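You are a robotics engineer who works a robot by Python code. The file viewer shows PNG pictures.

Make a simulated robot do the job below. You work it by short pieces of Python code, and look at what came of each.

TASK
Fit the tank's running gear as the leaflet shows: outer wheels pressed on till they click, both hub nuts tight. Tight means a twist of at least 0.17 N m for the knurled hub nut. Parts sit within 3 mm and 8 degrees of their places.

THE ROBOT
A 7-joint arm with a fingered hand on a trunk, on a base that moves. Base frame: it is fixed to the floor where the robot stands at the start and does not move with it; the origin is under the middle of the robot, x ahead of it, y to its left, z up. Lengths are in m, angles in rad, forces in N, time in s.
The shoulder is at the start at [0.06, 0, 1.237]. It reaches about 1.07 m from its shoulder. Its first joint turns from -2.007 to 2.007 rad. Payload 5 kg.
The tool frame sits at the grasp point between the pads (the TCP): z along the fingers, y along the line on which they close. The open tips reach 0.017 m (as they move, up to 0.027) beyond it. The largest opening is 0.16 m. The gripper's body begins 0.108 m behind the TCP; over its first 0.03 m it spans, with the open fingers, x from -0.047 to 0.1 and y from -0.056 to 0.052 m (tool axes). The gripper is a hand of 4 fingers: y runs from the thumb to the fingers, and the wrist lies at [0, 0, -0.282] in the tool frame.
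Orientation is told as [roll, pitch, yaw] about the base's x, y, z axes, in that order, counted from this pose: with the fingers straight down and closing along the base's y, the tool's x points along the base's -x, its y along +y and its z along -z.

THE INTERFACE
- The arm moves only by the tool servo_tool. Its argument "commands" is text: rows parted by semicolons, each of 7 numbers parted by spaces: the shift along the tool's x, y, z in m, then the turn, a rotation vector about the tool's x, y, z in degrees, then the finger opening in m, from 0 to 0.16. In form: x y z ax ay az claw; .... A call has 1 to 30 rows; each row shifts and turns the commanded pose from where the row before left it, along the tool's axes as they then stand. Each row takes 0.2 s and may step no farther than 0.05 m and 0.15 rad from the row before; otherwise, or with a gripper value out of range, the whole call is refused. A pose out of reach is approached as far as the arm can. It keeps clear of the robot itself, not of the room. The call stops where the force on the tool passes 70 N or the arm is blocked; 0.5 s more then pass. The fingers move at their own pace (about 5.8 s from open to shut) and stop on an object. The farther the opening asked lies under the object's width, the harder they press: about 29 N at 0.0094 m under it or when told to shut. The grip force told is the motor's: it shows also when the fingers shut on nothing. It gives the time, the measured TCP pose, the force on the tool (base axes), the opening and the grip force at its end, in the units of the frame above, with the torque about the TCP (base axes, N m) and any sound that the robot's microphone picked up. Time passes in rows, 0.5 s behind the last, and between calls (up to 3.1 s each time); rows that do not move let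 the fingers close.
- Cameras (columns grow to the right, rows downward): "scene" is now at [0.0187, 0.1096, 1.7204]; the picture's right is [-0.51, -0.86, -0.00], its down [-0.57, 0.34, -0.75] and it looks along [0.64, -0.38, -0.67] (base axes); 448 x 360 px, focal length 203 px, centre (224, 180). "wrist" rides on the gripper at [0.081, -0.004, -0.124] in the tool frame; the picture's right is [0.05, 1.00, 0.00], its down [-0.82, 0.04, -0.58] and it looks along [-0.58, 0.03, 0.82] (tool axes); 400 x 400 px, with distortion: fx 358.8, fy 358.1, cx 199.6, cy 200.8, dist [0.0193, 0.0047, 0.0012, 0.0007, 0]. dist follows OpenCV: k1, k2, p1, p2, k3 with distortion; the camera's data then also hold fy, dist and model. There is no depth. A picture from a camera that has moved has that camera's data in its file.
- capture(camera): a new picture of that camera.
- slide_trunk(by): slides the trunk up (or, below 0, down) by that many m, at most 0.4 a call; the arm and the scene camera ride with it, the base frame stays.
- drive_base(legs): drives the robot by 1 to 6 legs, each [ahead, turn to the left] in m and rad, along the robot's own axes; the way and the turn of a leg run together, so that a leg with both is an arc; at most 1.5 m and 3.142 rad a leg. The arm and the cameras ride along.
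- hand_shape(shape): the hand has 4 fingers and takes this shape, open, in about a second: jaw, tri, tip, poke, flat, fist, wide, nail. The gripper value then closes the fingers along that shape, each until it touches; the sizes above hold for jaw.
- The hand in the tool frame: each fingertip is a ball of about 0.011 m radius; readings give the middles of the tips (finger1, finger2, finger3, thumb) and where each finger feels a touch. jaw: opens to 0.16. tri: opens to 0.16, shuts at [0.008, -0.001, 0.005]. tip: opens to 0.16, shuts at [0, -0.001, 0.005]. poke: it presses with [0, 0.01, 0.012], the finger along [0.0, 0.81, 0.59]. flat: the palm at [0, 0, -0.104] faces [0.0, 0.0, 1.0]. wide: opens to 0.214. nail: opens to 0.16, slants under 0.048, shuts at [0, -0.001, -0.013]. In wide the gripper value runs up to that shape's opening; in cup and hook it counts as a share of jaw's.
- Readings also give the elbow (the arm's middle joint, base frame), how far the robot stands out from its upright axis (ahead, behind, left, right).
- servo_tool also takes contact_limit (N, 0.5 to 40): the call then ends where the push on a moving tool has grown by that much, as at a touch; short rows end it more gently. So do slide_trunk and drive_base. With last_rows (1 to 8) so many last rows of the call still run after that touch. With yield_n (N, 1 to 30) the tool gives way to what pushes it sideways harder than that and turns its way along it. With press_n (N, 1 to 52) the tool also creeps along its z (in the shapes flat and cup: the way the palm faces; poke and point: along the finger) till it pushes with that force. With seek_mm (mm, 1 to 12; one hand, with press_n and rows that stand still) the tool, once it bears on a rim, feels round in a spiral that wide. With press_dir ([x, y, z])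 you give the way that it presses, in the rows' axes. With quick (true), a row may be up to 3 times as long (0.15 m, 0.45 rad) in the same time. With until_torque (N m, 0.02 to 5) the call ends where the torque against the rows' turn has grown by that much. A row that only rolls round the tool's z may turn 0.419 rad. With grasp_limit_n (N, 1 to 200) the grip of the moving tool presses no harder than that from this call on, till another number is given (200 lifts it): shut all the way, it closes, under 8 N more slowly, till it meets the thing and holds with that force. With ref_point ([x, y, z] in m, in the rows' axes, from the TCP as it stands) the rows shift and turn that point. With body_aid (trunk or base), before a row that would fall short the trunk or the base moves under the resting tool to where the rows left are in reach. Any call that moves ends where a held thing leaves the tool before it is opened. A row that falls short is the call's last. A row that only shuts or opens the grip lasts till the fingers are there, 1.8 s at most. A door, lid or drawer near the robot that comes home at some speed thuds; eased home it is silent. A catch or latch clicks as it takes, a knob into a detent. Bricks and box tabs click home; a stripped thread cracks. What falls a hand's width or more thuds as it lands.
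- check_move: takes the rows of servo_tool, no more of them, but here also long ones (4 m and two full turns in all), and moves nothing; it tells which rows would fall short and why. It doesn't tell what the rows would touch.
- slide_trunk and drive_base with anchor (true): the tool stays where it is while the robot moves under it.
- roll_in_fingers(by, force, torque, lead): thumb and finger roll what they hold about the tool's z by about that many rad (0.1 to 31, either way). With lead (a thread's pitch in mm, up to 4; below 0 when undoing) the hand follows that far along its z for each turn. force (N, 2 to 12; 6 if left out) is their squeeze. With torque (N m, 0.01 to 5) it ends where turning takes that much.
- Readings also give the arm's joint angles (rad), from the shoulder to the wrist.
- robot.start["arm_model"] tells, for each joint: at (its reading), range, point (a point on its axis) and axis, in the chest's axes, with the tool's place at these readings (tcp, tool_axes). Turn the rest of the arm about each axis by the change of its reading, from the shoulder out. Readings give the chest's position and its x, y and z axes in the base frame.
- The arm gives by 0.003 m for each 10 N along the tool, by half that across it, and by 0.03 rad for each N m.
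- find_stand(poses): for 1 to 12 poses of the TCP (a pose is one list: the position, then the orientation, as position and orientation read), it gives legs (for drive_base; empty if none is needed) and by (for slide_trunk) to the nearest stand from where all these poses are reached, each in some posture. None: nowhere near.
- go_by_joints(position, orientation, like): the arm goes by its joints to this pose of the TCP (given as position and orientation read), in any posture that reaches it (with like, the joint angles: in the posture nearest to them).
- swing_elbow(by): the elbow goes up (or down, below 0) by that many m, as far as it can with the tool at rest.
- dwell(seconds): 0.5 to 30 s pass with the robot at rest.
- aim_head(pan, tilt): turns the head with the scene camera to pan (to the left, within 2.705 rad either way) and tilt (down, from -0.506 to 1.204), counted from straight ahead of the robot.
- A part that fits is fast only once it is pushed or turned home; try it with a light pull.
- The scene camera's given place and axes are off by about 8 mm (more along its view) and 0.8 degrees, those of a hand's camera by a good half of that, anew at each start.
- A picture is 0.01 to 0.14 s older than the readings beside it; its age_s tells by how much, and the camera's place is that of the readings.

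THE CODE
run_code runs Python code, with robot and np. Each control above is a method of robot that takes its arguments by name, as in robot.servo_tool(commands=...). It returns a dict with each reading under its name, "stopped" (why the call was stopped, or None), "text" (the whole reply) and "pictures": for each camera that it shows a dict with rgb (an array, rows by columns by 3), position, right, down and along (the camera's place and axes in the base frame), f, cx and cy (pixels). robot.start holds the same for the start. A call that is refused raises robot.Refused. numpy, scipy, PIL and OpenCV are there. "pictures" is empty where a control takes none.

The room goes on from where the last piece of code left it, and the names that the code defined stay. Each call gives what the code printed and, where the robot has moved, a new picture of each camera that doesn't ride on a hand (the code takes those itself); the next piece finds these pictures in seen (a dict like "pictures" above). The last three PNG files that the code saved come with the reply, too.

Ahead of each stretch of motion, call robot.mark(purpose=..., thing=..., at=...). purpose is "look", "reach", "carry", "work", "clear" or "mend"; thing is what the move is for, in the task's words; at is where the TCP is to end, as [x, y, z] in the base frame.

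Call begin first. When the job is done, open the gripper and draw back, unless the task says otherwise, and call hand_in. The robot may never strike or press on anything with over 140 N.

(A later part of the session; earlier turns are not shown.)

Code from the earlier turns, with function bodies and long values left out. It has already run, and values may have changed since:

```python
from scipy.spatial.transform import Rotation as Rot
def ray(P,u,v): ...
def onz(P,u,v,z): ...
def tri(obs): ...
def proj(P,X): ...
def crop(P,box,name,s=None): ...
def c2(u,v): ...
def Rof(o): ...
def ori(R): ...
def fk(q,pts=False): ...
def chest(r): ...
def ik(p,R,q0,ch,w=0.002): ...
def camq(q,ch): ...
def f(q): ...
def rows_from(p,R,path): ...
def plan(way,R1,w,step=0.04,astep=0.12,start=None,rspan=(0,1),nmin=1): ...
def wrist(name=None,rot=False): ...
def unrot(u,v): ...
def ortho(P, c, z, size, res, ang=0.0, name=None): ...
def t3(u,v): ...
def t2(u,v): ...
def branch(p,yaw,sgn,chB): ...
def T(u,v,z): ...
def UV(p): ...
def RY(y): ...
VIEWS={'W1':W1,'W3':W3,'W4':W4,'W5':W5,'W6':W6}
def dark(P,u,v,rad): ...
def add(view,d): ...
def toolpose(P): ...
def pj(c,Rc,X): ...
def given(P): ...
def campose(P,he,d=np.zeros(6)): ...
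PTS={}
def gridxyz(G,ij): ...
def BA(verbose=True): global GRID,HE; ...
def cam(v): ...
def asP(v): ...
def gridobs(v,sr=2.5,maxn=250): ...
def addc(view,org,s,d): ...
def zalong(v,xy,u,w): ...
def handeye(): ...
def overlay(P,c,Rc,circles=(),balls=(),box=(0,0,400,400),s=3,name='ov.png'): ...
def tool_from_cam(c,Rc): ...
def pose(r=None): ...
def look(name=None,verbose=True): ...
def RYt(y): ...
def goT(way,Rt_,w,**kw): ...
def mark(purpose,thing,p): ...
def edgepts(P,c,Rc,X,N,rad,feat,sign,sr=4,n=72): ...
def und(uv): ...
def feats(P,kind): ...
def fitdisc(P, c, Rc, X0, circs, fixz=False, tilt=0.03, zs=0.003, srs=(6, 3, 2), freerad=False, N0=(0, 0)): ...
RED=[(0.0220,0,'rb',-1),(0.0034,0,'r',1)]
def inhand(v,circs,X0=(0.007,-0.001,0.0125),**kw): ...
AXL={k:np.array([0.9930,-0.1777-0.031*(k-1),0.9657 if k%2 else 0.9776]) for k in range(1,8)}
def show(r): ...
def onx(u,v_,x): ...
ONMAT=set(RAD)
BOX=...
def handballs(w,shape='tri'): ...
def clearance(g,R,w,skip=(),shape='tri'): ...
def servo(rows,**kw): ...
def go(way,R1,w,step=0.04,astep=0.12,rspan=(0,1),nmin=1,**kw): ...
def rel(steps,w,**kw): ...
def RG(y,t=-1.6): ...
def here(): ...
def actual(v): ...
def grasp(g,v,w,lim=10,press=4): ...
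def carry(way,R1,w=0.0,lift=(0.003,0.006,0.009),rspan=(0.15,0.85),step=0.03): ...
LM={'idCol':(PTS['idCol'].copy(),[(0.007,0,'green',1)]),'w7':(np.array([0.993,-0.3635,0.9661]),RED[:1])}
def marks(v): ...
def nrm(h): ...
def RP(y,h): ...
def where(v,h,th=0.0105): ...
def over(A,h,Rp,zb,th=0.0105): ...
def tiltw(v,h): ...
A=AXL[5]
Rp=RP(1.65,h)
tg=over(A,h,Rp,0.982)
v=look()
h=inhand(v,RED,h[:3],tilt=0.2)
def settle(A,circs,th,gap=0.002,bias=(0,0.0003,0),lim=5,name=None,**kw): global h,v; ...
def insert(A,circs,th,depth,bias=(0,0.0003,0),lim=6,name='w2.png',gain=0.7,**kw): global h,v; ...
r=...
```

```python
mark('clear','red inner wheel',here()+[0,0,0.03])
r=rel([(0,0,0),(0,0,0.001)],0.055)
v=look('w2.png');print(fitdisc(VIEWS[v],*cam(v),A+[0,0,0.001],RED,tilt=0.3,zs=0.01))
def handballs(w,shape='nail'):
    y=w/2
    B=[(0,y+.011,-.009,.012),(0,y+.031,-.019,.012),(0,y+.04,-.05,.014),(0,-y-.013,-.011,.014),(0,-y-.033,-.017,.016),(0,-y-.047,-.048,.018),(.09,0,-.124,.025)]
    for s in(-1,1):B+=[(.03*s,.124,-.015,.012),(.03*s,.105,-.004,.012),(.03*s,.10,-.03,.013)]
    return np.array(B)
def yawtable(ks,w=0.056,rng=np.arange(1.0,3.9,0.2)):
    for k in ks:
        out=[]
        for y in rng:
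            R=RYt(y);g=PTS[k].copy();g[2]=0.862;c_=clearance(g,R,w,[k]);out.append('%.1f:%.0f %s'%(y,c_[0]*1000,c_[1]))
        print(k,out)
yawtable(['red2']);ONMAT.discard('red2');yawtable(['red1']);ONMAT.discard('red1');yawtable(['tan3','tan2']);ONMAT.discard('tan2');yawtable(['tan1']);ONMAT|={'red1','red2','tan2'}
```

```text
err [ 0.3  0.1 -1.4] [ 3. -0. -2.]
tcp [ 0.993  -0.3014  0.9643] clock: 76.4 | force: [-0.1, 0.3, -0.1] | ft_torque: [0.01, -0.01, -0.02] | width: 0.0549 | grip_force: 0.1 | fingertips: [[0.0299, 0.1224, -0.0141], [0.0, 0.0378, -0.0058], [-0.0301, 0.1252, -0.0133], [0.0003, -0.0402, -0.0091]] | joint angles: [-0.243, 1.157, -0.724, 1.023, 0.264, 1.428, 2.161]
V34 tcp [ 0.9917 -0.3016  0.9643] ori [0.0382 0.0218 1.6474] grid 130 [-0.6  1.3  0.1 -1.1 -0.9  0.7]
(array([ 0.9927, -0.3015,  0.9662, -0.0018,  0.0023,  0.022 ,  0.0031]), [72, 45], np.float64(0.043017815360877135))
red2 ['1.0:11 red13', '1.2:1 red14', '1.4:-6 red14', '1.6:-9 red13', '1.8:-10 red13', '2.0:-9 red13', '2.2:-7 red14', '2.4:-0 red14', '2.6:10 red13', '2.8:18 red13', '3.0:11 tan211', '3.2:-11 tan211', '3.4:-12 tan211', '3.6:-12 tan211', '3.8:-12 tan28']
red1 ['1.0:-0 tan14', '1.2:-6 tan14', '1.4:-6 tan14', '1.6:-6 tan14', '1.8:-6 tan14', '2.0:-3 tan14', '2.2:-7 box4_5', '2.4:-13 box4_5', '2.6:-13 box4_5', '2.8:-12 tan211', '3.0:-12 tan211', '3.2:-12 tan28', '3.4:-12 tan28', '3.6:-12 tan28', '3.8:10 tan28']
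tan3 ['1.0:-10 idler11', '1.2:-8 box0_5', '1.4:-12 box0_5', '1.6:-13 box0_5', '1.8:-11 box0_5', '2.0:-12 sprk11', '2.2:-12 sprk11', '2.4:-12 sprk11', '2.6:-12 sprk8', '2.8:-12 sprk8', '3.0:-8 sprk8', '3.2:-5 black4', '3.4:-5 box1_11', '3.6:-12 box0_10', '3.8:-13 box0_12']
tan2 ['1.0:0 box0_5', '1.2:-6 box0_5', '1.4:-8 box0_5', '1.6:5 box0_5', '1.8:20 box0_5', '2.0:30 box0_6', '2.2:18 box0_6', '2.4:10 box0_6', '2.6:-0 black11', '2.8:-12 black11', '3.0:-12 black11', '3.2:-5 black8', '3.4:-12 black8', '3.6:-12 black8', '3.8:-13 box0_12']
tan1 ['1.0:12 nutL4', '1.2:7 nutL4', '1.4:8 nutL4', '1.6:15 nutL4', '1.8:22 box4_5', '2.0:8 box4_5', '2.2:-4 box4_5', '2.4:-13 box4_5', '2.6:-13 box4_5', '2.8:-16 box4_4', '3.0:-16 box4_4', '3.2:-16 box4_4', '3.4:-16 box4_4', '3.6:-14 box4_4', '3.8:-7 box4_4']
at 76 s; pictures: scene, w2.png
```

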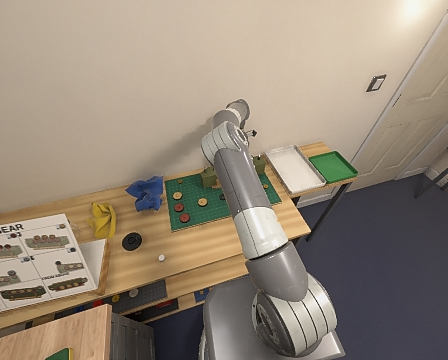

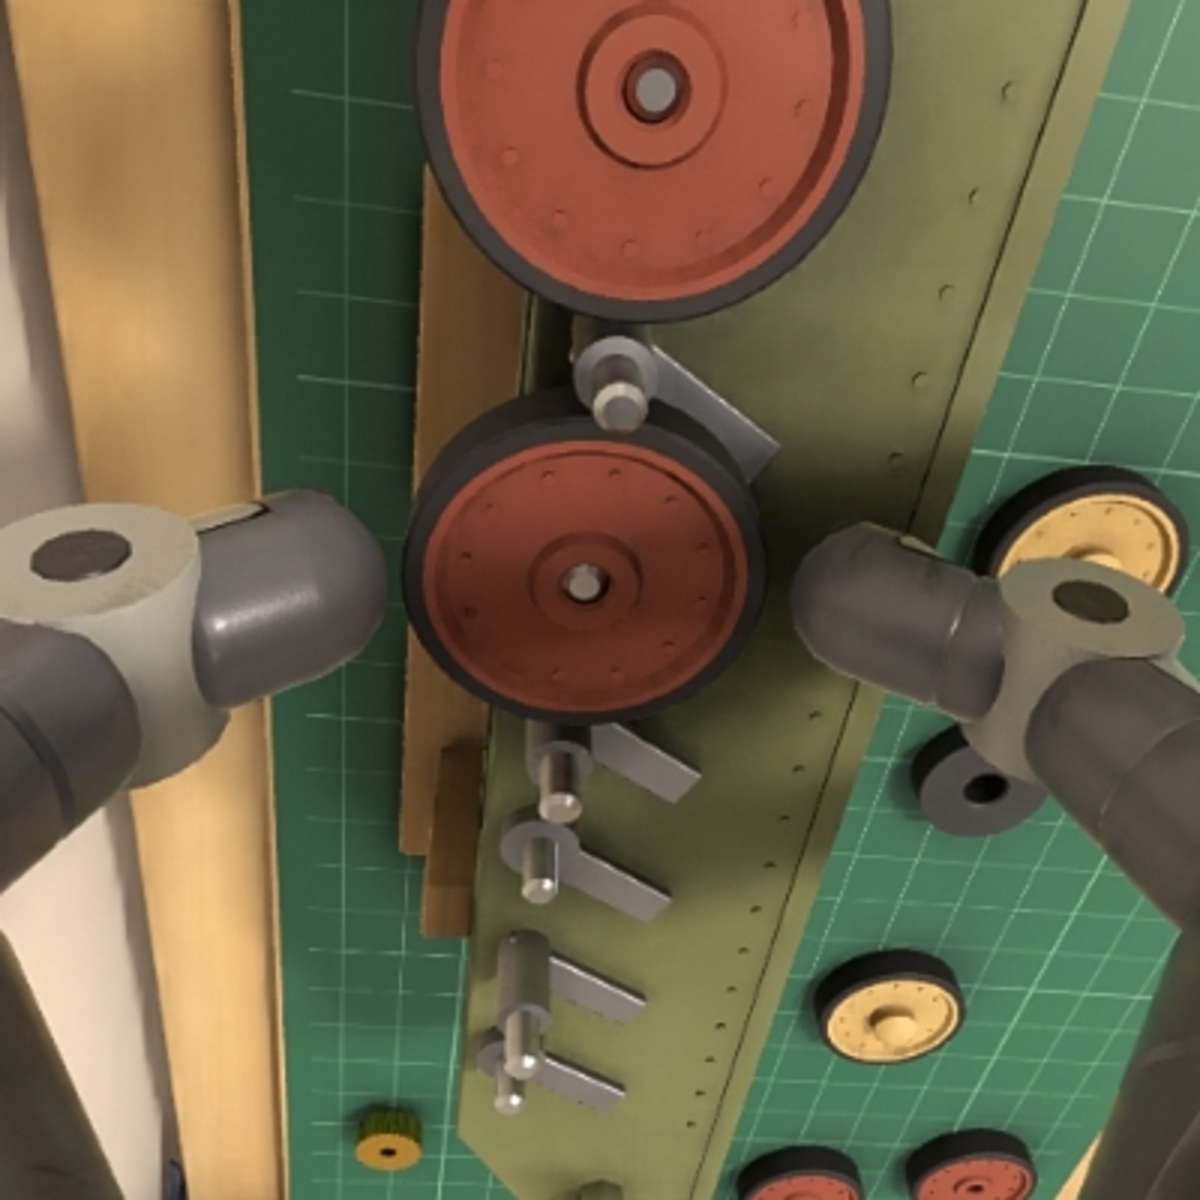

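```python
LM['w5']=(np.array([0.993,-0.3017,0.9661]),RED[:1]);LM.pop('c5')
Rg=RG(2.72,-1);g=PTS['red2']-Rg@np.array([0,-0.001,0]);g[2]=0.8675
mark('reach','red inner wheel',g)
r=goT([here()+[0,0,0.035],(0.95,-0.245,1.025),(0.84,-0.06,0.99),g+[0,0,0.04],g+[0,0,0.016]],Rg,0.055,step=0.035,rspan=(0.2,0.85))
v=look('w2.png')
for k in('red2','red1'):print(fitdisc(VIEWS[v],*cam(v),PTS[k],RED,fixz=True))
for vv,a in [('W1',(1055,585)),('W1',(1100,482)),('W1',(1055,645)),('W1',(1200,485))]: print([onz(asP(vv),*t3(*a),z) for z in (0.85,0.89)])
```

```text
err [-0.1 -0.4 -1. ] [-2. -0. -0.]
tcp [0.7946 0.027  0.8825] clock: 80.3 | force: [-0.4, -0.3, 0.4] | ft_torque: [-0.04, -0.03, 0.01] | width: 0.0549 | grip_force: 0.0 | fingertips: [[0.0296, 0.1237, -0.0148], [0.0, 0.0378, -0.0058], [-0.0298, 0.124, -0.0158], [0.0003, -0.0402, -0.0091]] | joint angles: [-0.803, 0.841, -0.424, 1.82, 0.356, 0.709, 1.761]
V35 tcp [0.7936 0.0268 0.882 ] ori [ 0.0194 -0.0011  2.7219] grid 34 [ 0.1 -0.1  0.  -0.5 -0.   0.2]
(array([ 0.7956,  0.028 ,  0.8665,  0.0143, -0.0175,  0.022 ,  0.0032]), [72, 72], np.float64(0.07624379496060835))
(array([ 0.8613,  0.0446,  0.8666,  0.013 , -0.0133,  0.022 ,  0.0032]), [49, 72], np.float64(0.035625827704308374))
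[array([0.9443, 0.1194, 0.85  ]), array([0.9118, 0.1106, 0.89  ])]
[array([0.8839, 0.1518, 0.85  ]), array([0.8561, 0.1405, 0.89  ])]
[array([0.989, 0.113, 0.85 ]), array([0.9531, 0.1047, 0.89  ])]
[array([0.9057, 0.2017, 0.85  ]), array([0.8762, 0.1866, 0.89  ])]
at 80 s; pictures: scene, w2.png
```

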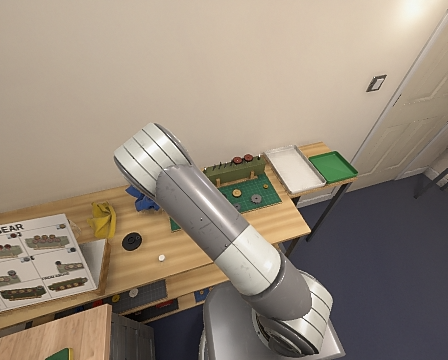

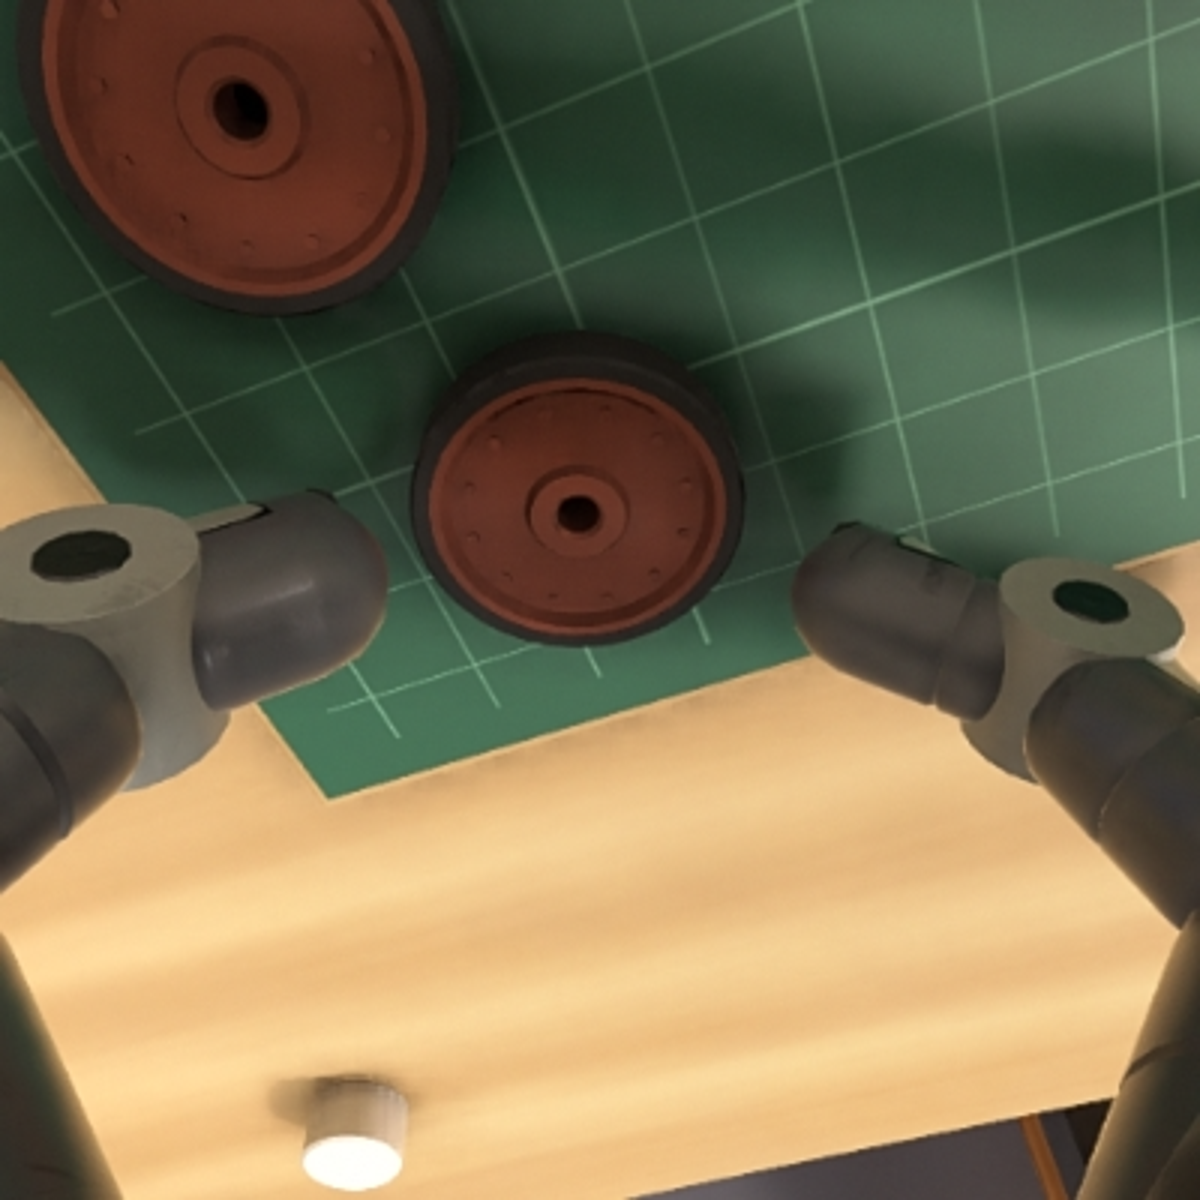

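```python
def nailgrasp(X,v,w,w2,z=0.8675,lim=5):
    a,Ra=actual(v);g=np.array(X[:3])-Ra@np.array([0.0003,-0.001,0]);g[2]=z;o=g-a
    r=rel([(o[0]*.7,o[1]*.7,o[2]*.2),(o[0]*.3,o[1]*.3,o[2]*.3),(0,0,o[2]*.3),(0,0,o[2]*.2)],w,contact_limit=4)
    if r['stopped'] and r['position'][2]>z+0.003: return False
    if w2: r=servo(['0 0 0.001 0 0 0 %.4f'%w2]*2+['0 0 0 0 0 0 %.4f'%w2]*2,press_n=3);show(r)
    r=servo(['0 0 0 0 0 0 0']*2,grasp_limit_n=lim,press_n=3);show(r);return True
X=fitdisc(VIEWS[v],*cam(v),PTS['red2'],RED,fixz=True)[0]
ok=nailgrasp(X,v,0.055,0.051)
v=look('w2.png');h=inhand(v,RED,(0,-0.001,-0.004),tilt=0.2)
```

```text
err [-0.4 -0.4 -0.9] [ 0. -1.  3.]
tcp [0.7956 0.0273 0.8679] clock: 81.4 | force: [0.3, -0.6, -0.1] | ft_torque: [-0.04, 0.04, 0.03] | width: 0.0549 | grip_force: 0.1 | fingertips: [[0.0296, 0.1237, -0.0148], [0.0, 0.0378, -0.0058], [-0.0298, 0.124, -0.0158], [0.0003, -0.0402, -0.0091]] | joint angles: [-0.789, 0.869, -0.41, 1.81, 0.377, 0.684, 1.756]
   err [ 0.3 -1.   0. ] [-3. -1.  1.]
tcp [0.7962 0.0266 0.8628] clock: 82.7 | force: [0.2, -0.9, 0.3] | mean force: [0.31, 0.26, 0.89] | ft_torque: [-0.13, 0.07, -0.02] | width: 0.0511 | grip_force: 3.0 | fingertips: [[0.0296, 0.1088, -0.0039], [-0.0001, 0.0317, -0.0094], [-0.0305, 0.1065, -0.0014], [-0.0015, -0.0368, -0.01]] | touch: [[0.0298, 0.1095, 0.0052], [-0.0006, 0.0236, -0.0089], -, [0.0006, -0.0247, -0.0091]] | joint angles: [-0.787, 0.88, -0.408, 1.806, 0.38, 0.679, 1.759]
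   err [-0.1 -1.4  0. ] [-9. -1.  1.]
tcp [0.7959 0.0261 0.8629] clock: 84.0 | force: [-1.1, -1.2, 2.8] | mean force: [-1.35, -1.6, 2.54] | ft_torque: [-0.34, 0.1, -0.06] | width: 0.05 | grip_force: 5.3 | fingertips: [[0.0298, 0.1069, -0.0025], [0.0007, 0.0325, -0.0097], [-0.03, 0.1008, 0.0008], [0.0003, -0.0364, -0.0117]] | touch: [[0.0302, 0.1074, 0.0068], [-0.001, 0.0242, -0.009], -, [0.0011, -0.0255, -0.0109]] | joint angles: [-0.796, 0.881, -0.415, 1.805, 0.375, 0.684, 1.766]
V36 tcp [0.7947 0.0255 0.8637] ori [0.029  0.0038 2.7198] grid 24 [ 1.   0.4 -0.2  0.5 -0.6  0.2]
in hand [-0.0009 -0.0008 -0.0047 -0.0317 -0.0598  0.022   0.0032] [72, 72] 0.098
at 84 s; pictures: scene, w2.png
```

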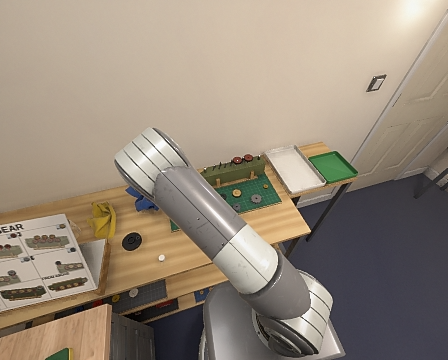

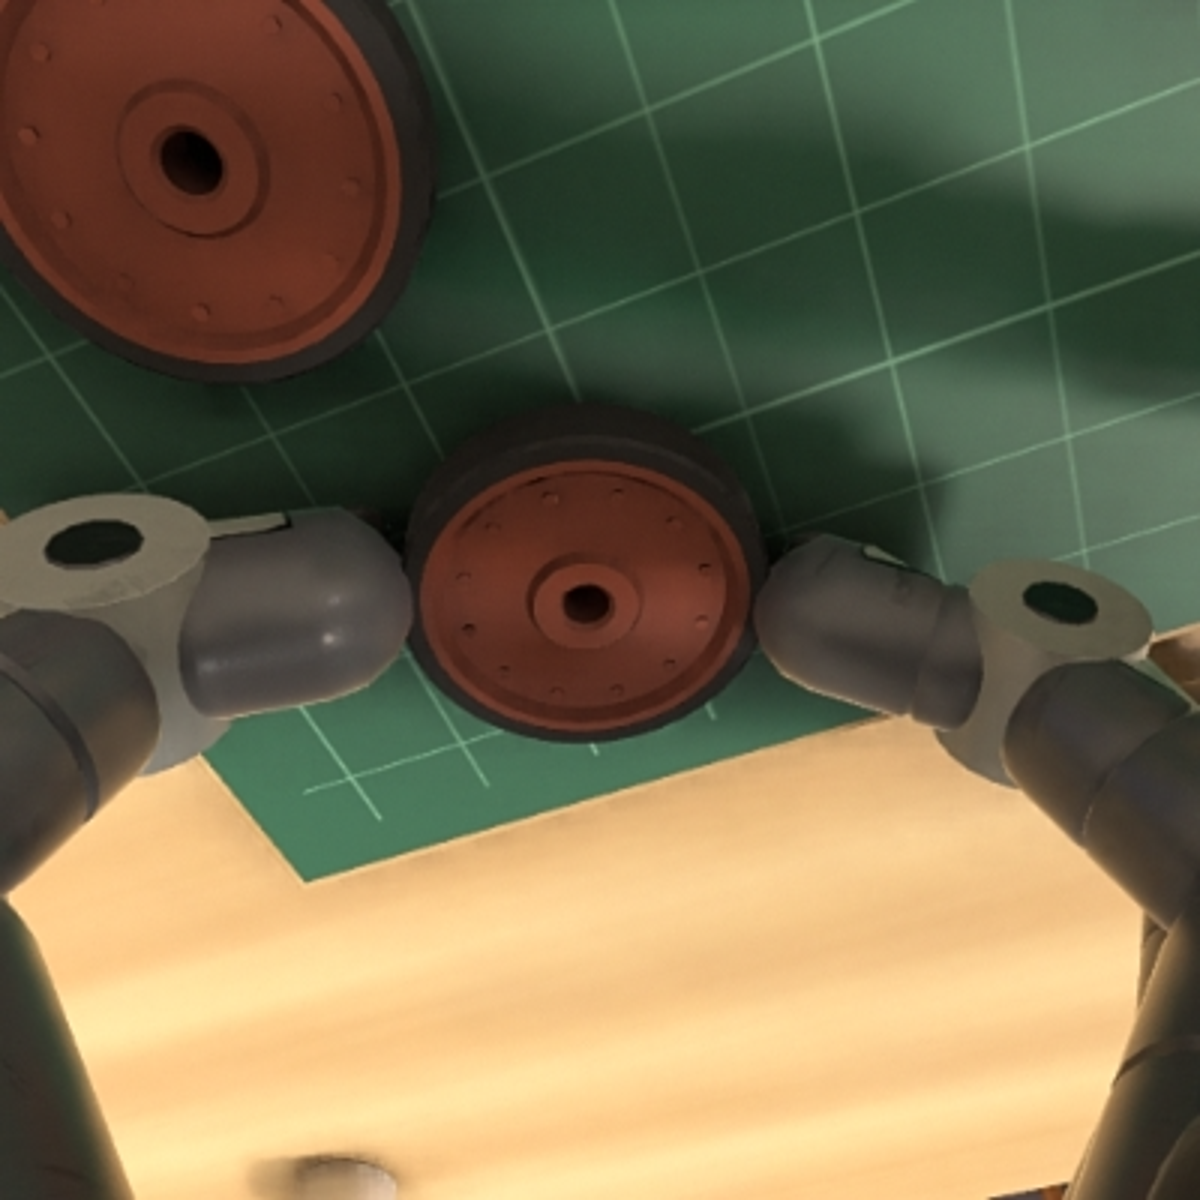

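```python
ONMAT.discard('red2')
A=AXL[3];Rp=RP(1.7,h);tg=over(A,h,Rp,0.983)
mark('carry','red inner wheel',over(A,h,Rp,0.957))
r=carry([here()+[0.008,-0.015,0.085],(0.865,-0.09,1.018),(0.95,-0.205,1.025),tg+[0,0,0.018],tg],Rp,lift=(0.004,0.008,0.01),step=0.035)
v=look('w2.png');h=inhand(v,RED,h[:3],tilt=0.2);print('offset',(where(v,h)-A)*1000,tiltw(v,h));marks(v)
if not r['stopped'] and np.linalg.norm((where(v,h)-A)[:2])<0.003 and np.abs(tiltw(v,h)).max()<2:
    r=settle(A,RED,0.0105,name='w2.png');marks(v)
    if not r['stopped'] and np.linalg.norm((where(v,h)-A)[:2])<0.0013: r=insert(A,RED,0.0105,0.008)
```

```text
err [ 0.  -0.5 -1. ] [ 1. -3.  0.]
tcp [ 0.9921 -0.2413  0.9879] clock: 88.5 | force: [-0.1, -0.9, -0.9] | ft_torque: [0.01, 0.01, 0.0] | width: 0.05 | grip_force: 5.0 | fingertips: [[0.0297, 0.1001, 0.0015], [0.0007, 0.0325, -0.0097], [-0.03, 0.1008, 0.0008], [0.0003, -0.0364, -0.0117]] | touch: [-, [-0.0003, 0.0236, -0.0092], -, [0.0013, -0.0254, -0.0108]] | joint angles: [-0.342, 1.119, -0.742, 1.044, 0.225, 1.482, 2.173]
V37 tcp [ 0.9911 -0.2415  0.9884] ori [0.0586 0.0234 1.7002] grid 154 [ 1.1  0.   0.4  0.8 -1.5  0.4]
in hand [-0.0008 -0.0009 -0.0047 -0.034  -0.0519  0.022   0.0032] [72, 72] 0.08
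offset [-1.0155 -0.7605 16.8542] [ 0.4049 -0.0962]
   c1 [-0.01  0.25] 6.98 [41] 0.13
   w5 [-0.46  0.21] 22.02 [45] 0.03
   err [ 1.3 -0.3 -1.6] [-1.  1.  1.]
tcp [ 0.9943 -0.2401  0.9723] clock: 89.5 | force: [0.5, -0.1, -0.4] | ft_torque: [-0.01, 0.02, 0.0] | width: 0.05 | grip_force: 5.1 | fingertips: [[0.0297, 0.1001, 0.0015], [0.0007, 0.0325, -0.0097], [-0.03, 0.1008, 0.0008], [0.0003, -0.0364, -0.0117]] | touch: [-, [-0.0007, 0.0238, -0.0088], -, [0.0013, -0.0239, -0.0109]] | joint angles: [-0.34, 1.141, -0.735, 1.037, 0.243, 1.461, 2.183]
V38 tcp [ 0.9932 -0.2395  0.9729] ori [0.0587 0.0233 1.7009] grid 148 [-0.2  0.3  0.4 -0.1  0.2 -0.5]
in hand [-0.0008 -0.0009 -0.0047 -0.0346 -0.0521  0.022   0.0032] [71, 72] 0.076
offset [1.1429 1.3127 1.2897] [ 0.4047 -0.1361]
   c1 [-0.06  0.27] 7.1 [48] 0.14
   w5 [-0.45  0.21] 22.01 [45] 0.02
at 90 s; pictures: scene, w2.png
```

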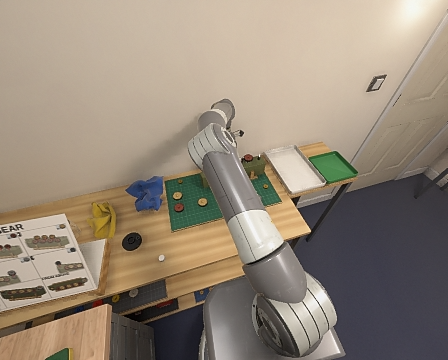

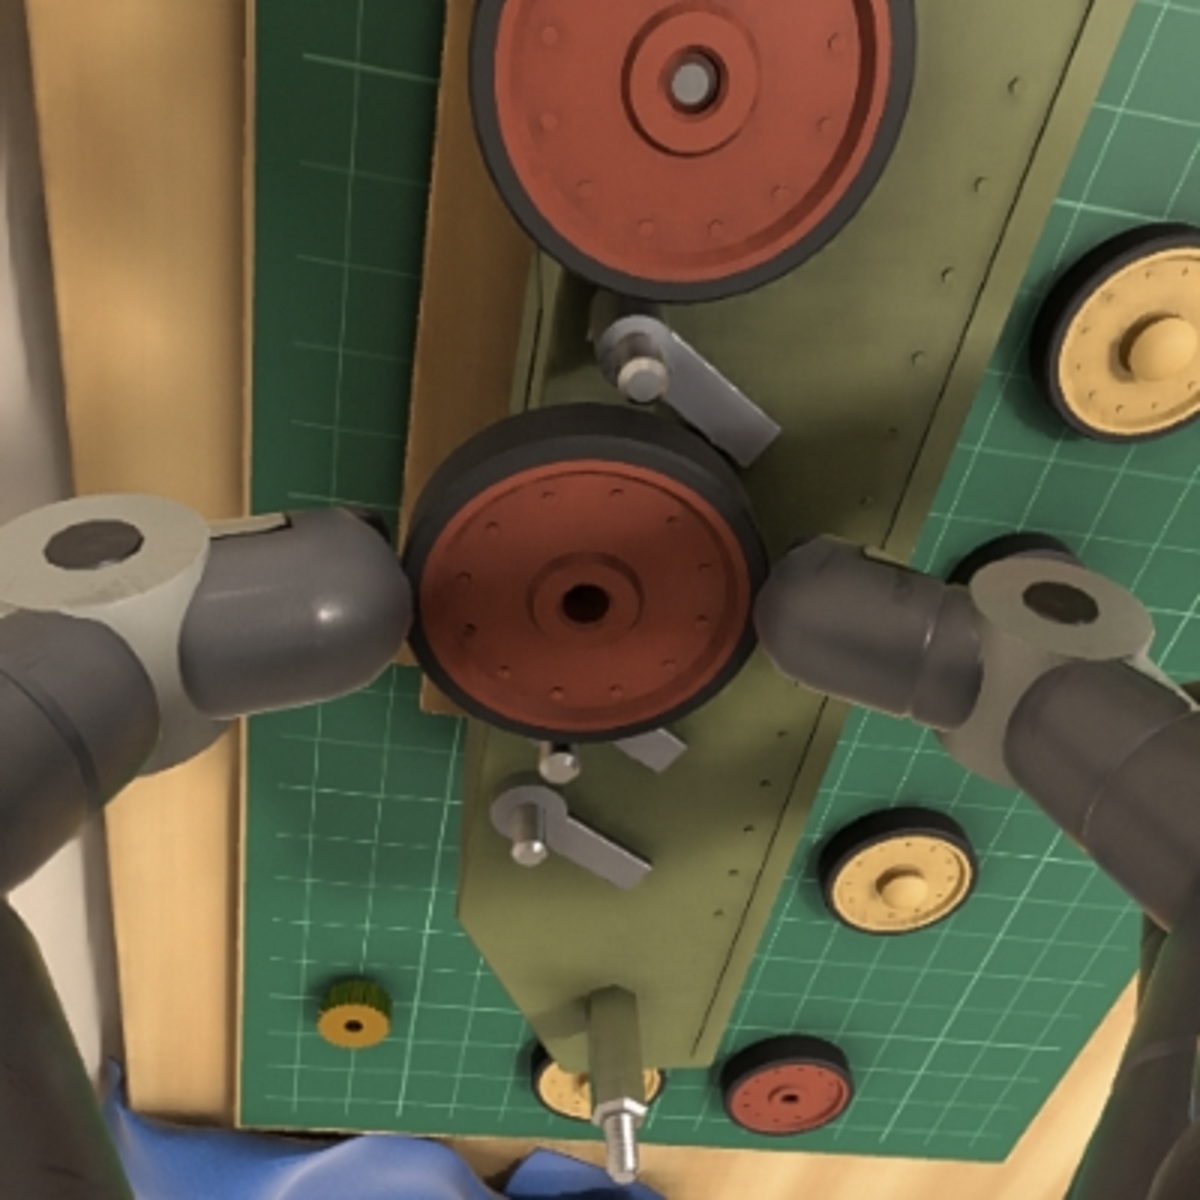

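```python
def insert(A,circs,th,depth,bias=(0,0.0003,0),lim=6,name='w2.png',gain=0.8,**kw):
    global v,h
    o=A+np.array(bias)-[0,0,depth]-where(v,h,th);n=max(2,int(round(-o[2]/0.0018)))
    r=rel([(o[0]*gain,o[1]*gain,-0.0004)]+[(0,0,(o[2]+0.0004)/n)]*n,0.0,contact_limit=lim)
    v=look(name);h=inhand(v,circs,h[:3],tilt=0.2,N0=h[3:5],**kw);print('offset',(where(v,h,th)-A)*1000,tiltw(v,h));return r
r=insert(A,RED,0.0105,0.008)
if (where(v,h)-A)[2]<-0.005:
    mark('clear','red inner wheel',here()+[0,0,0.03])
    r=rel([(0,0,0),(0,0,0.001)],0.055)
    v=look('w2.png');print(fitdisc(VIEWS[v],*cam(v),A+[0,0,0.001],RED,tilt=0.3,zs=0.01))
print(tri([(asP('V38'),*t3(540,1150)),(asP('W1'),*t3(1055,585)),(asP('W3'),*t3(500,80))]))
for a in [(385,1135),(300,1150),(640,1185),(470,1170)]:
    o,d=ray(asP('V38'),*t3(*a));print([o+d*(vv-o[1])/d[1] for vv in(0.10,0.12)])
```

```text
err [ 0.7 -0.3 -1.8] [ 1. -1.  0.]
tcp [ 0.9931 -0.241   0.9626] clock: 91.2 | force: [0.7, 1.2, 0.0] | ft_torque: [0.0, -0.02, -0.05] | width: 0.0497 | grip_force: 5.5 | fingertips: [[0.0297, 0.1001, 0.0015], [0.0004, 0.0318, -0.0102], [-0.03, 0.1008, 0.0008], [-0.0001, -0.0359, -0.0134]] | touch: [-, [0.0003, 0.024, -0.0088], -, [0.001, -0.0249, -0.0108]] | joint angles: [-0.339, 1.15, -0.731, 1.047, 0.255, 1.438, 2.185]
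V39 tcp [ 0.9915 -0.2409  0.9638] ori [0.0582 0.0239 1.7007] grid 144 [-0.4  0.5 -0.9 -1.2 -1.5  0.3]
in hand [-0.0011 -0.001  -0.0052 -0.0447 -0.0551  0.022   0.003 ] [72, 56] 0.079
offset [-0.4025  0.3187 -7.2919] [ 0.2769 -0.7016]
   err [ 0.5 -0.8 -0.3] [ 1. -1.  0.]
tcp [ 0.993  -0.2415  0.9648] clock: 92.5 | force: [-0.1, 0.3, -0.6] | ft_torque: [-0.02, -0.02, 0.0] | width: 0.0542 | grip_force: 0.1 | fingertips: [[0.0299, 0.1212, -0.0131], [0.0002, 0.0378, -0.0064], [-0.0299, 0.1197, -0.0109], [-0.0002, -0.0395, -0.0086]] | joint angles: [-0.339, 1.148, -0.731, 1.047, 0.253, 1.44, 2.185]
V40 tcp [ 0.9917 -0.2411  0.9649] ori [0.0581 0.0242 1.7008] grid 148 [-0.9  1.3 -0.3 -0.6 -1.9  0.7]
(array([ 0.9927, -0.2392,  0.9662,  0.0045, -0.002 ,  0.022 ,  0.0038]), [72, 62], np.float64(0.07693619252300415))
(array([0.9449, 0.1194, 0.8482]), [np.float64(0.000461391142184912), np.float64(0.000725425101699292), np.float64(0.0003063730347863366)])
[array([1.0092, 0.1   , 0.8553]), array([1.009 , 0.12  , 0.8437])]
[array([1.0405, 0.1   , 0.8625]), array([1.0418, 0.12  , 0.8512])]
[array([0.908 , 0.1   , 0.8711]), array([0.903 , 0.12  , 0.8602])]
[array([0.9753, 0.1   , 0.8678]), array([0.9734, 0.12  , 0.8568])]
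at 92 s; pictures: scene, w2.png
```

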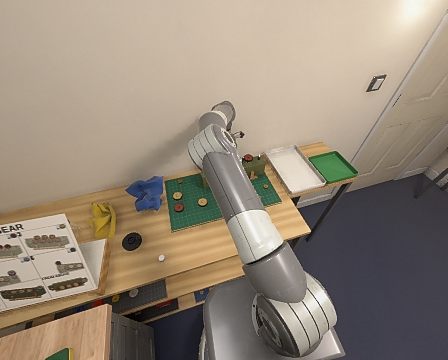

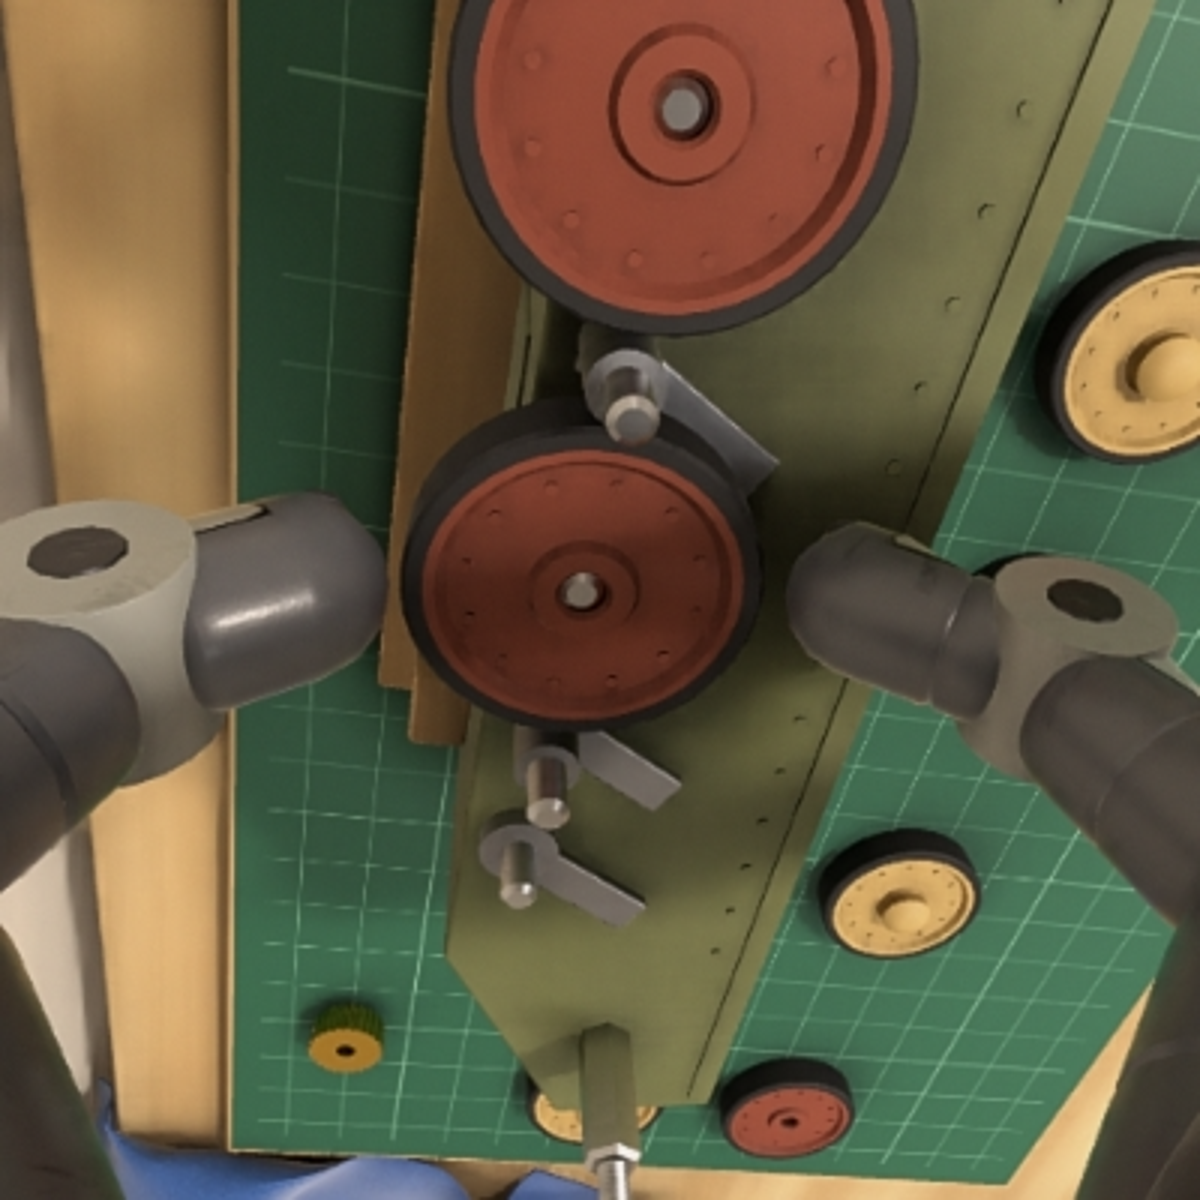

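```python
LM['w3']=(np.array([0.9927,-0.2395,0.9661]),RED[:1]);LM.pop('c3')
BOX[4]=((0.97,0.102,0.85),(1.12,0.29,0.89));BOX.append(((0.87,0.125,0.85),(0.97,0.29,0.89)))
Rg=RG(2.3,-0.7);g=PTS['red1']-Rg@np.array([0,-0.001,0]);g[2]=0.8675;print(clearance(g-[0,0,.005],Rg,0.055,['red1']))
mark('reach','red inner wheel',g)
r=goT([here()+[0,0,0.035],(0.965,-0.195,1.022),(0.89,-0.035,1.0),g+[0,0,0.045],g+[0,0,0.016]],Rg,0.055,step=0.035,rspan=(0.2,0.85))
v=look('w1.png')
X,n_,e=fitdisc(VIEWS[v],*cam(v),PTS['red1'],RED,fixz=True);print(X,n_,e)
if not r['stopped'] and np.linalg.norm(X[:2]-PTS['red1'][:2])<0.002:
    ok=nailgrasp(X,v,0.055,0.051)
    v=look('w2.png');h=inhand(v,RED,(0,-0.001,-0.004),tilt=0.2)
```

```text
(np.float64(0.0125), 'tan14')
   err [-1.8 -0.3  0.7] [-1. -3.  3.]
tcp [0.8585 0.0434 0.8842] clock: 96.0 | force: [0.9, 0.3, 0.3] | ft_torque: [-0.01, 0.01, 0.04] | width: 0.0552 | grip_force: 0.0 | fingertips: [[0.0296, 0.1251, -0.0153], [0.0002, 0.0378, -0.0064], [-0.0297, 0.1243, -0.0148], [0.0005, -0.0402, -0.0078]] | joint angles: [-0.833, 0.981, -0.548, 1.58, 0.412, 0.909, 2.077]
V41 tcp [0.8576 0.0428 0.8836] ori [0.0139 0.0048 2.3037] grid 50 [ 0.2 -1.6  0.9 -0.6  0.4  0.1]
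[ 0.8615  0.0446  0.8666  0.0077 -0.0153  0.022   0.0032] [72, 72] 0.09962711218874237
   err [ 0.4  0.3 -0.7] [ 0. -4.  2.]
tcp [0.8634 0.0453 0.8668] clock: 97.2 | force: [0.1, -0.4, 0.6] | ft_torque: [0.01, 0.03, 0.04] | width: 0.0552 | grip_force: 0.0 | fingertips: [[0.0296, 0.1251, -0.0153], [0.0002, 0.0378, -0.0064], [-0.0297, 0.1243, -0.0148], [0.0005, -0.0402, -0.0078]] | joint angles: [-0.82, 1.016, -0.536, 1.555, 0.428, 0.897, 2.079]
   err [-0.1 -1.6  0. ] [ 0. -3.  1.]
tcp [0.8629 0.0434 0.8615] clock: 98.5 | force: [-0.7, 0.4, -0.2] | mean force: [0.38, 0.57, 0.75] | ft_torque: [0.03, 0.0, 0.03] | width: 0.0506 | grip_force: 0.0 | fingertips: [[0.0296, 0.1251, -0.0153], [0.0003, 0.0357, -0.0102], [-0.0297, 0.1243, -0.0148], [0.0008, -0.0378, -0.0121]] | joint angles: [-0.819, 1.025, -0.532, 1.553, 0.436, 0.887, 2.079]
   err [-0.7 -1.2  0. ] [-10.  14.   0.]
tcp [0.8623 0.0435 0.8606] clock: 100.2 | force: [-3.9, -2.1, 4.5] | mean force: [-3.24, -1.34, 3.92] | ft_torque: [-0.24, 0.5, -0.01] | width: 0.0422 | grip_force: 5.6 | fingertips: [[0.0304, 0.1126, -0.006], [-0.0007, 0.0324, -0.0118], [-0.0307, 0.1124, -0.0048], [-0.0004, -0.0349, -0.0143]] | touch: [[0.0301, 0.1133, 0.0039], [0.0006, 0.0236, -0.0101], [-0.0304, 0.1121, 0.0047], [0.0, -0.0258, -0.0119]] | joint angles: [-0.817, 1.037, -0.536, 1.536, 0.419, 0.915, 2.082]
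V42 tcp [0.8604 0.0426 0.8607] ori [ 0.031  -0.0002  2.3017] grid 39 [-1.1 -0.9 -1.3 -1.2 -0.1  0.8]
in hand [-0.0013 -0.0007 -0.0054 -0.0311 -0.0261  0.022   0.0032] [70, 72] 0.096
at 100 s; pictures: scene, w1.png, w2.png
```

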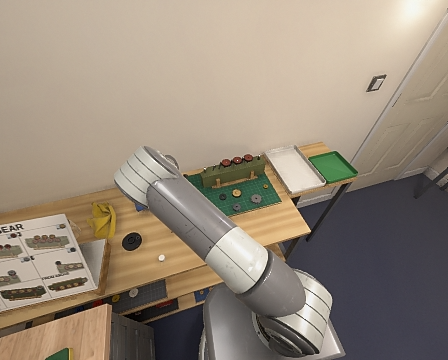

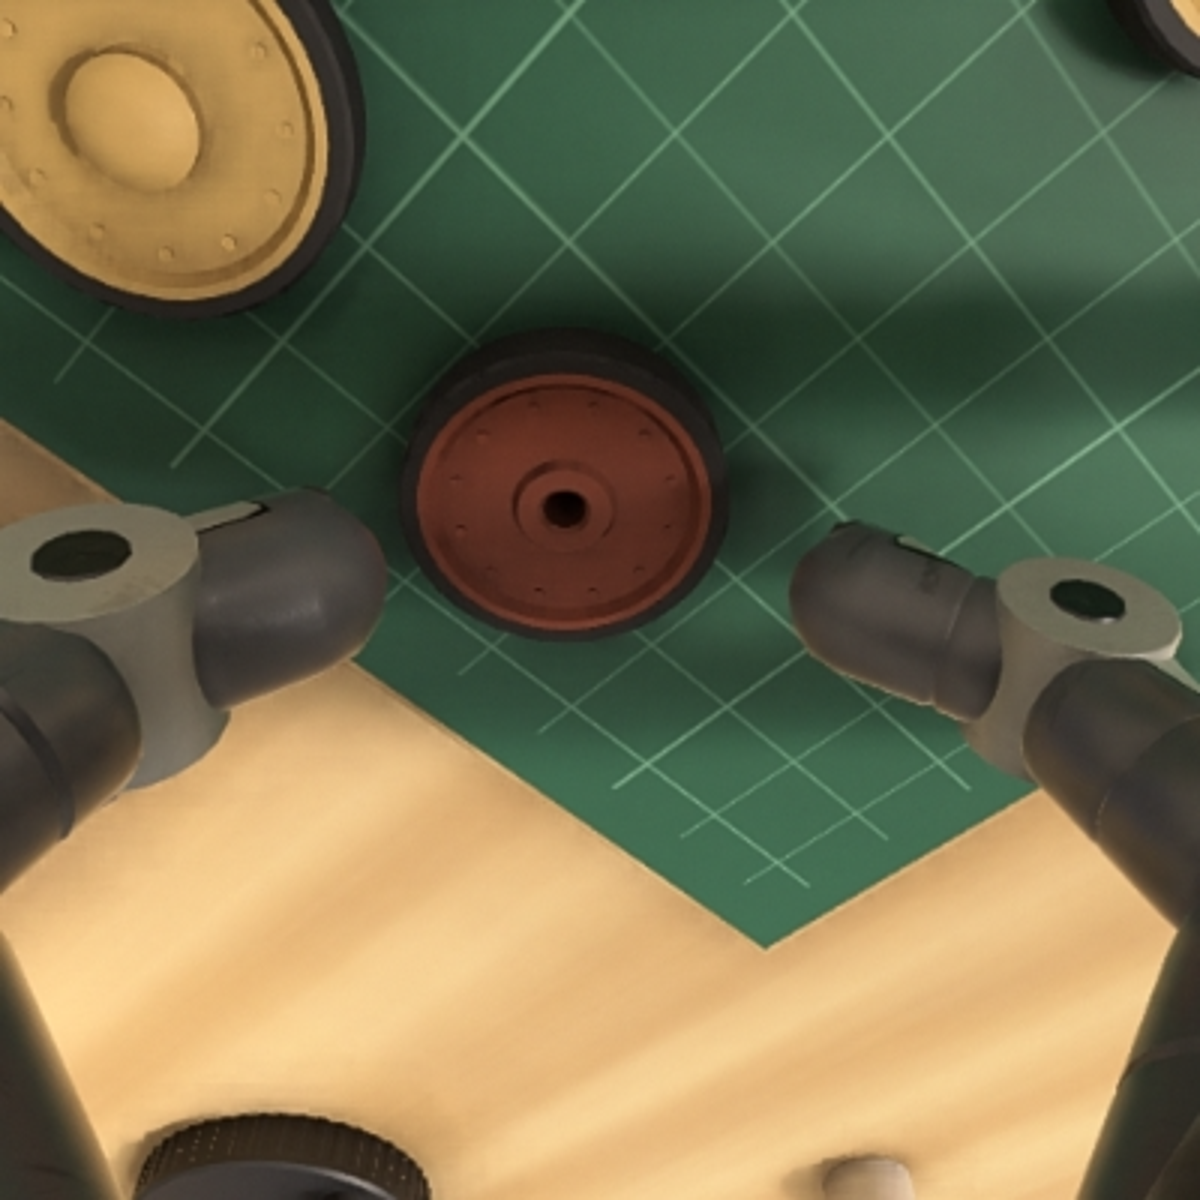

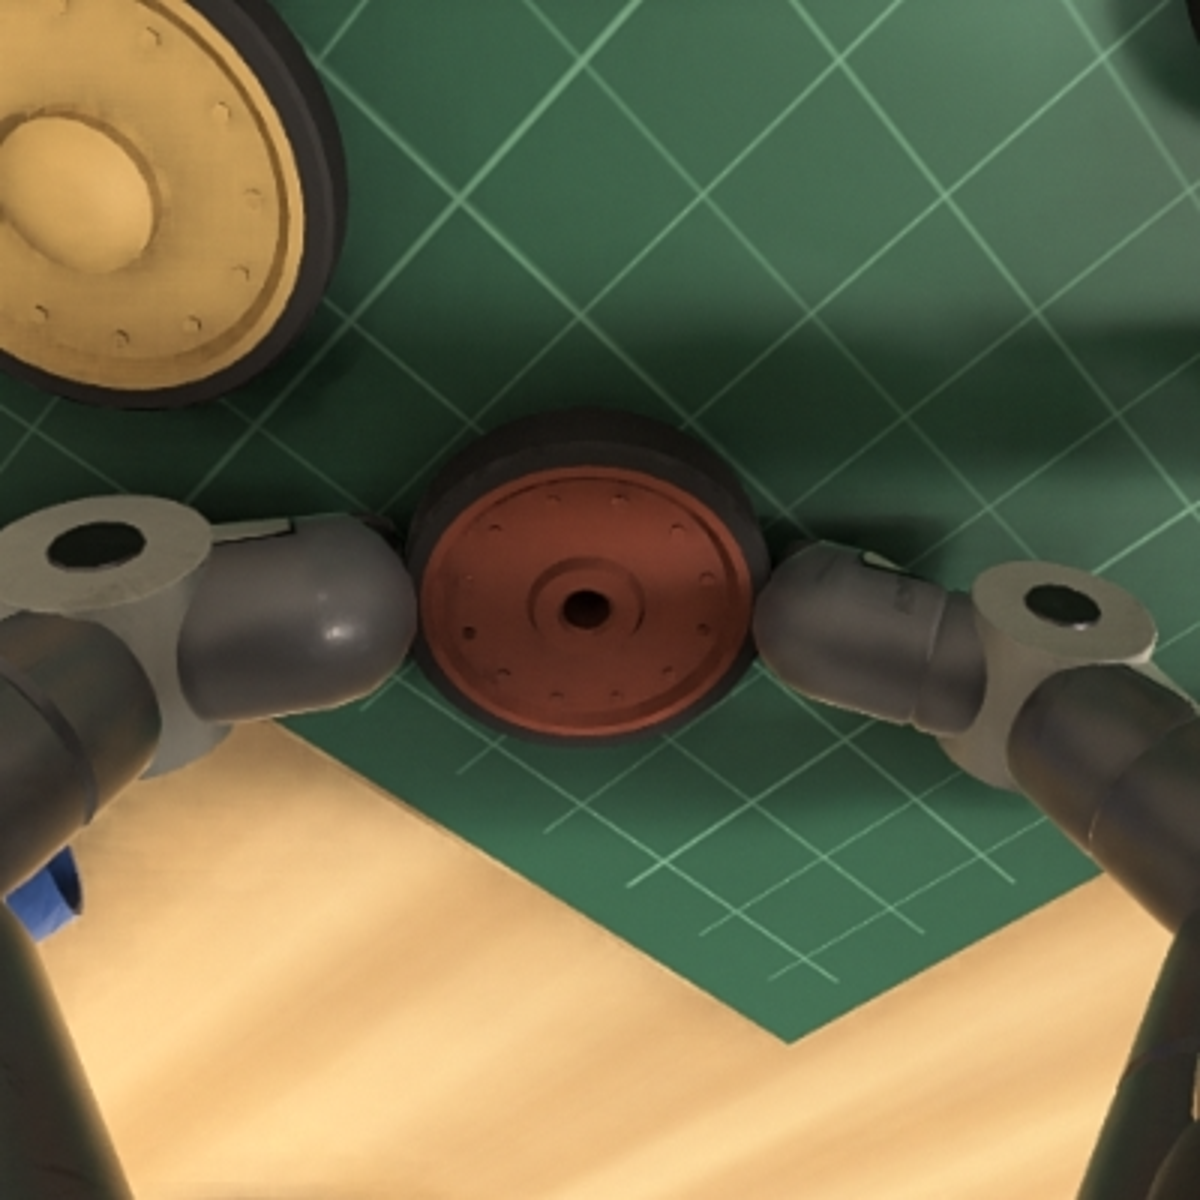

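```python
ONMAT.discard('red1')
def settle(A,circs,th,gap=0.002,bias=(0,0.0003,0),lim=5,name=None,gain=0.65,**kw):
    global v,h
    o=A+np.array(bias)+[0,0,gap]-where(v,h,th);o[:2]*=gain
    r=rel([(o[0]*.7,o[1]*.7,o[2]*.3),(o[0]*.3,o[1]*.3,o[2]*.4),(0,0,o[2]*.3)],0.0,contact_limit=lim)
    v=look(name);h=inhand(v,circs,h[:3],tilt=0.2,N0=h[3:5],**kw);print('offset',(where(v,h,th)-A)*1000,tiltw(v,h));return r
A=AXL[1];Rp=RP(1.75,h);tg=over(A,h,Rp,0.983)+[0.0005,0.0004,0]
mark('carry','red inner wheel',over(A,h,Rp,0.957))
r=carry([here()+[0.004,-0.008,0.085],(0.905,-0.035,1.02),(0.968,-0.14,1.028),tg+[0,0,0.018],tg],Rp,lift=(0.004,0.008,0.01),step=0.035)
v=look('w1.png');vHex=v;h=inhand(v,RED,h[:3],tilt=0.2);print('offset',(where(v,h)-A)*1000,tiltw(v,h));marks(v)
if not r['stopped'] and np.linalg.norm((where(v,h)-A)[:2])<0.003 and np.abs(tiltw(v,h)).max()<2:
    r=settle(A,RED,0.0105,name='w2.png');marks(v)
    if not r['stopped'] and np.linalg.norm((where(v,h)-A)[:2])<0.0018: r=insert(A,RED,0.0105,0.0085)
    if (where(v,h)-A)[2]<-0.005:
        mark('clear','red inner wheel',here()+[0,0,0.03])
        r=rel([(0,0,0),(0,0,0.001)],0.055)
        v=look('w2.png');print(fitdisc(VIEWS[v],*cam(v),A+[0,0,0.001],RED,tilt=0.3,zs=0.01))
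```

```text
err [-1.4 -1.1 -1.7] [ 2.  0. -0.]
tcp [ 0.9915 -0.1799  0.9865] clock: 104.2 | force: [-0.2, 0.0, -0.6] | ft_torque: [0.0, 0.03, -0.01] | width: 0.0422 | grip_force: 4.7 | fingertips: [[0.0303, 0.1081, -0.0022], [-0.0007, 0.0324, -0.0118], [-0.0304, 0.1011, 0.0021], [-0.0004, -0.0349, -0.0143]] | touch: [-, [0.0002, 0.0243, -0.0099], -, [0.0001, -0.0253, -0.0117]] | joint angles: [-0.45, 1.086, -0.74, 1.124, 0.272, 1.398, 2.211]
V43 tcp [ 0.9909 -0.1799  0.9856] ori [0.0251 0.0229 1.7501] grid 154 [-0.7 -0.6 -0.1 -1.1 -0.6  2.4]
in hand [-0.0012 -0.0008 -0.0055 -0.0255 -0.0272  0.022   0.0031] [67, 72] 0.11
offset [-1.4371 -0.7503 14.9081] [-0.1717  0.2839]
   w3 [-0.07  0.1 ] 22.03 [46] 0.02
   err [ 0.5  0.8 -1.3] [ 2. -2.  1.]
tcp [ 0.9941 -0.1774  0.9737] clock: 105.2 | force: [-0.1, -0.3, -0.5] | ft_torque: [0.02, -0.01, -0.01] | width: 0.0422 | grip_force: 4.8 | fingertips: [[0.0303, 0.1081, -0.0022], [-0.0007, 0.0324, -0.0118], [-0.0304, 0.1011, 0.0021], [-0.0004, -0.0349, -0.0143]] | touch: [-, [0.0002, 0.0241, -0.0098], -, [0.0007, -0.0251, -0.012]] | joint angles: [-0.449, 1.103, -0.733, 1.119, 0.284, 1.381, 2.22]
V44 tcp [ 0.9924 -0.1787  0.9737] ori [0.0249 0.023  1.7504] grid 149 [-0.4  0.1  0.1 -0.8 -2.5 -0.2]
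in hand [-0.0013 -0.0008 -0.0055 -0.0272 -0.0276  0.022   0.0031] [68, 72] 0.106
offset [0.0891 0.4887 2.906 ] [-0.1915  0.1881]
   w3 [-0.04  0.05] 22.01 [46] 0.02
   err [-0.2  0.3 -1.3] [ 2. -1.  1.]
tcp [ 0.9934 -0.178   0.9621] clock: 106.9 | force: [0.5, -0.3, 0.0] | ft_torque: [-0.07, -0.01, 0.01] | width: 0.0422 | grip_force: 5.0 | fingertips: [[0.0303, 0.1081, -0.0022], [-0.0007, 0.0324, -0.0118], [-0.0304, 0.1011, 0.0021], [-0.0004, -0.0349, -0.0143]] | touch: [-, [-0.0004, 0.0232, -0.0096], -, [0.0, -0.025, -0.0115]] | joint angles: [-0.445, 1.121, -0.728, 1.119, 0.298, 1.363, 2.225]
V45 tcp [ 0.9926 -0.1784  0.9619] ori [0.0247 0.022  1.7498] grid 134 [-1.4  0.7 -0.7 -0.6 -2.   1.3]
in hand [-0.0011 -0.0006 -0.0061  0.0041 -0.0315  0.022   0.0029] [66, 51] 0.064
offset [ 0.2777  0.3211 -8.2427] [-0.728  1.855]
   err [ 0.5  0.3 -1.1] [ 2. -1.  1.]
tcp [ 0.9941 -0.178   0.9631] clock: 108.4 | force: [0.0, -0.2, -0.2] | ft_torque: [-0.02, -0.01, -0.02] | width: 0.0551 | grip_force: 0.0 | fingertips: [[0.0302, 0.1236, -0.0143], [-0.0005, 0.0374, -0.006], [-0.0302, 0.1239, -0.0141], [-0.0004, -0.0402, -0.009]] | joint angles: [-0.447, 1.119, -0.728, 1.119, 0.297, 1.365, 2.224]
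V46 tcp [ 0.9927 -0.1782  0.9632] ori [0.0238 0.0226 1.7499] grid 143 [ 0.1  0.8  1.   0.9 -0.6 -0.3]
(array([ 0.9931, -0.1776,  0.9662, -0.0009, -0.0007,  0.022 ,  0.0032]), [72, 54], np.float64(0.047233128374058166))
at 108 s; pictures: scene, w1.png, w2.png
```

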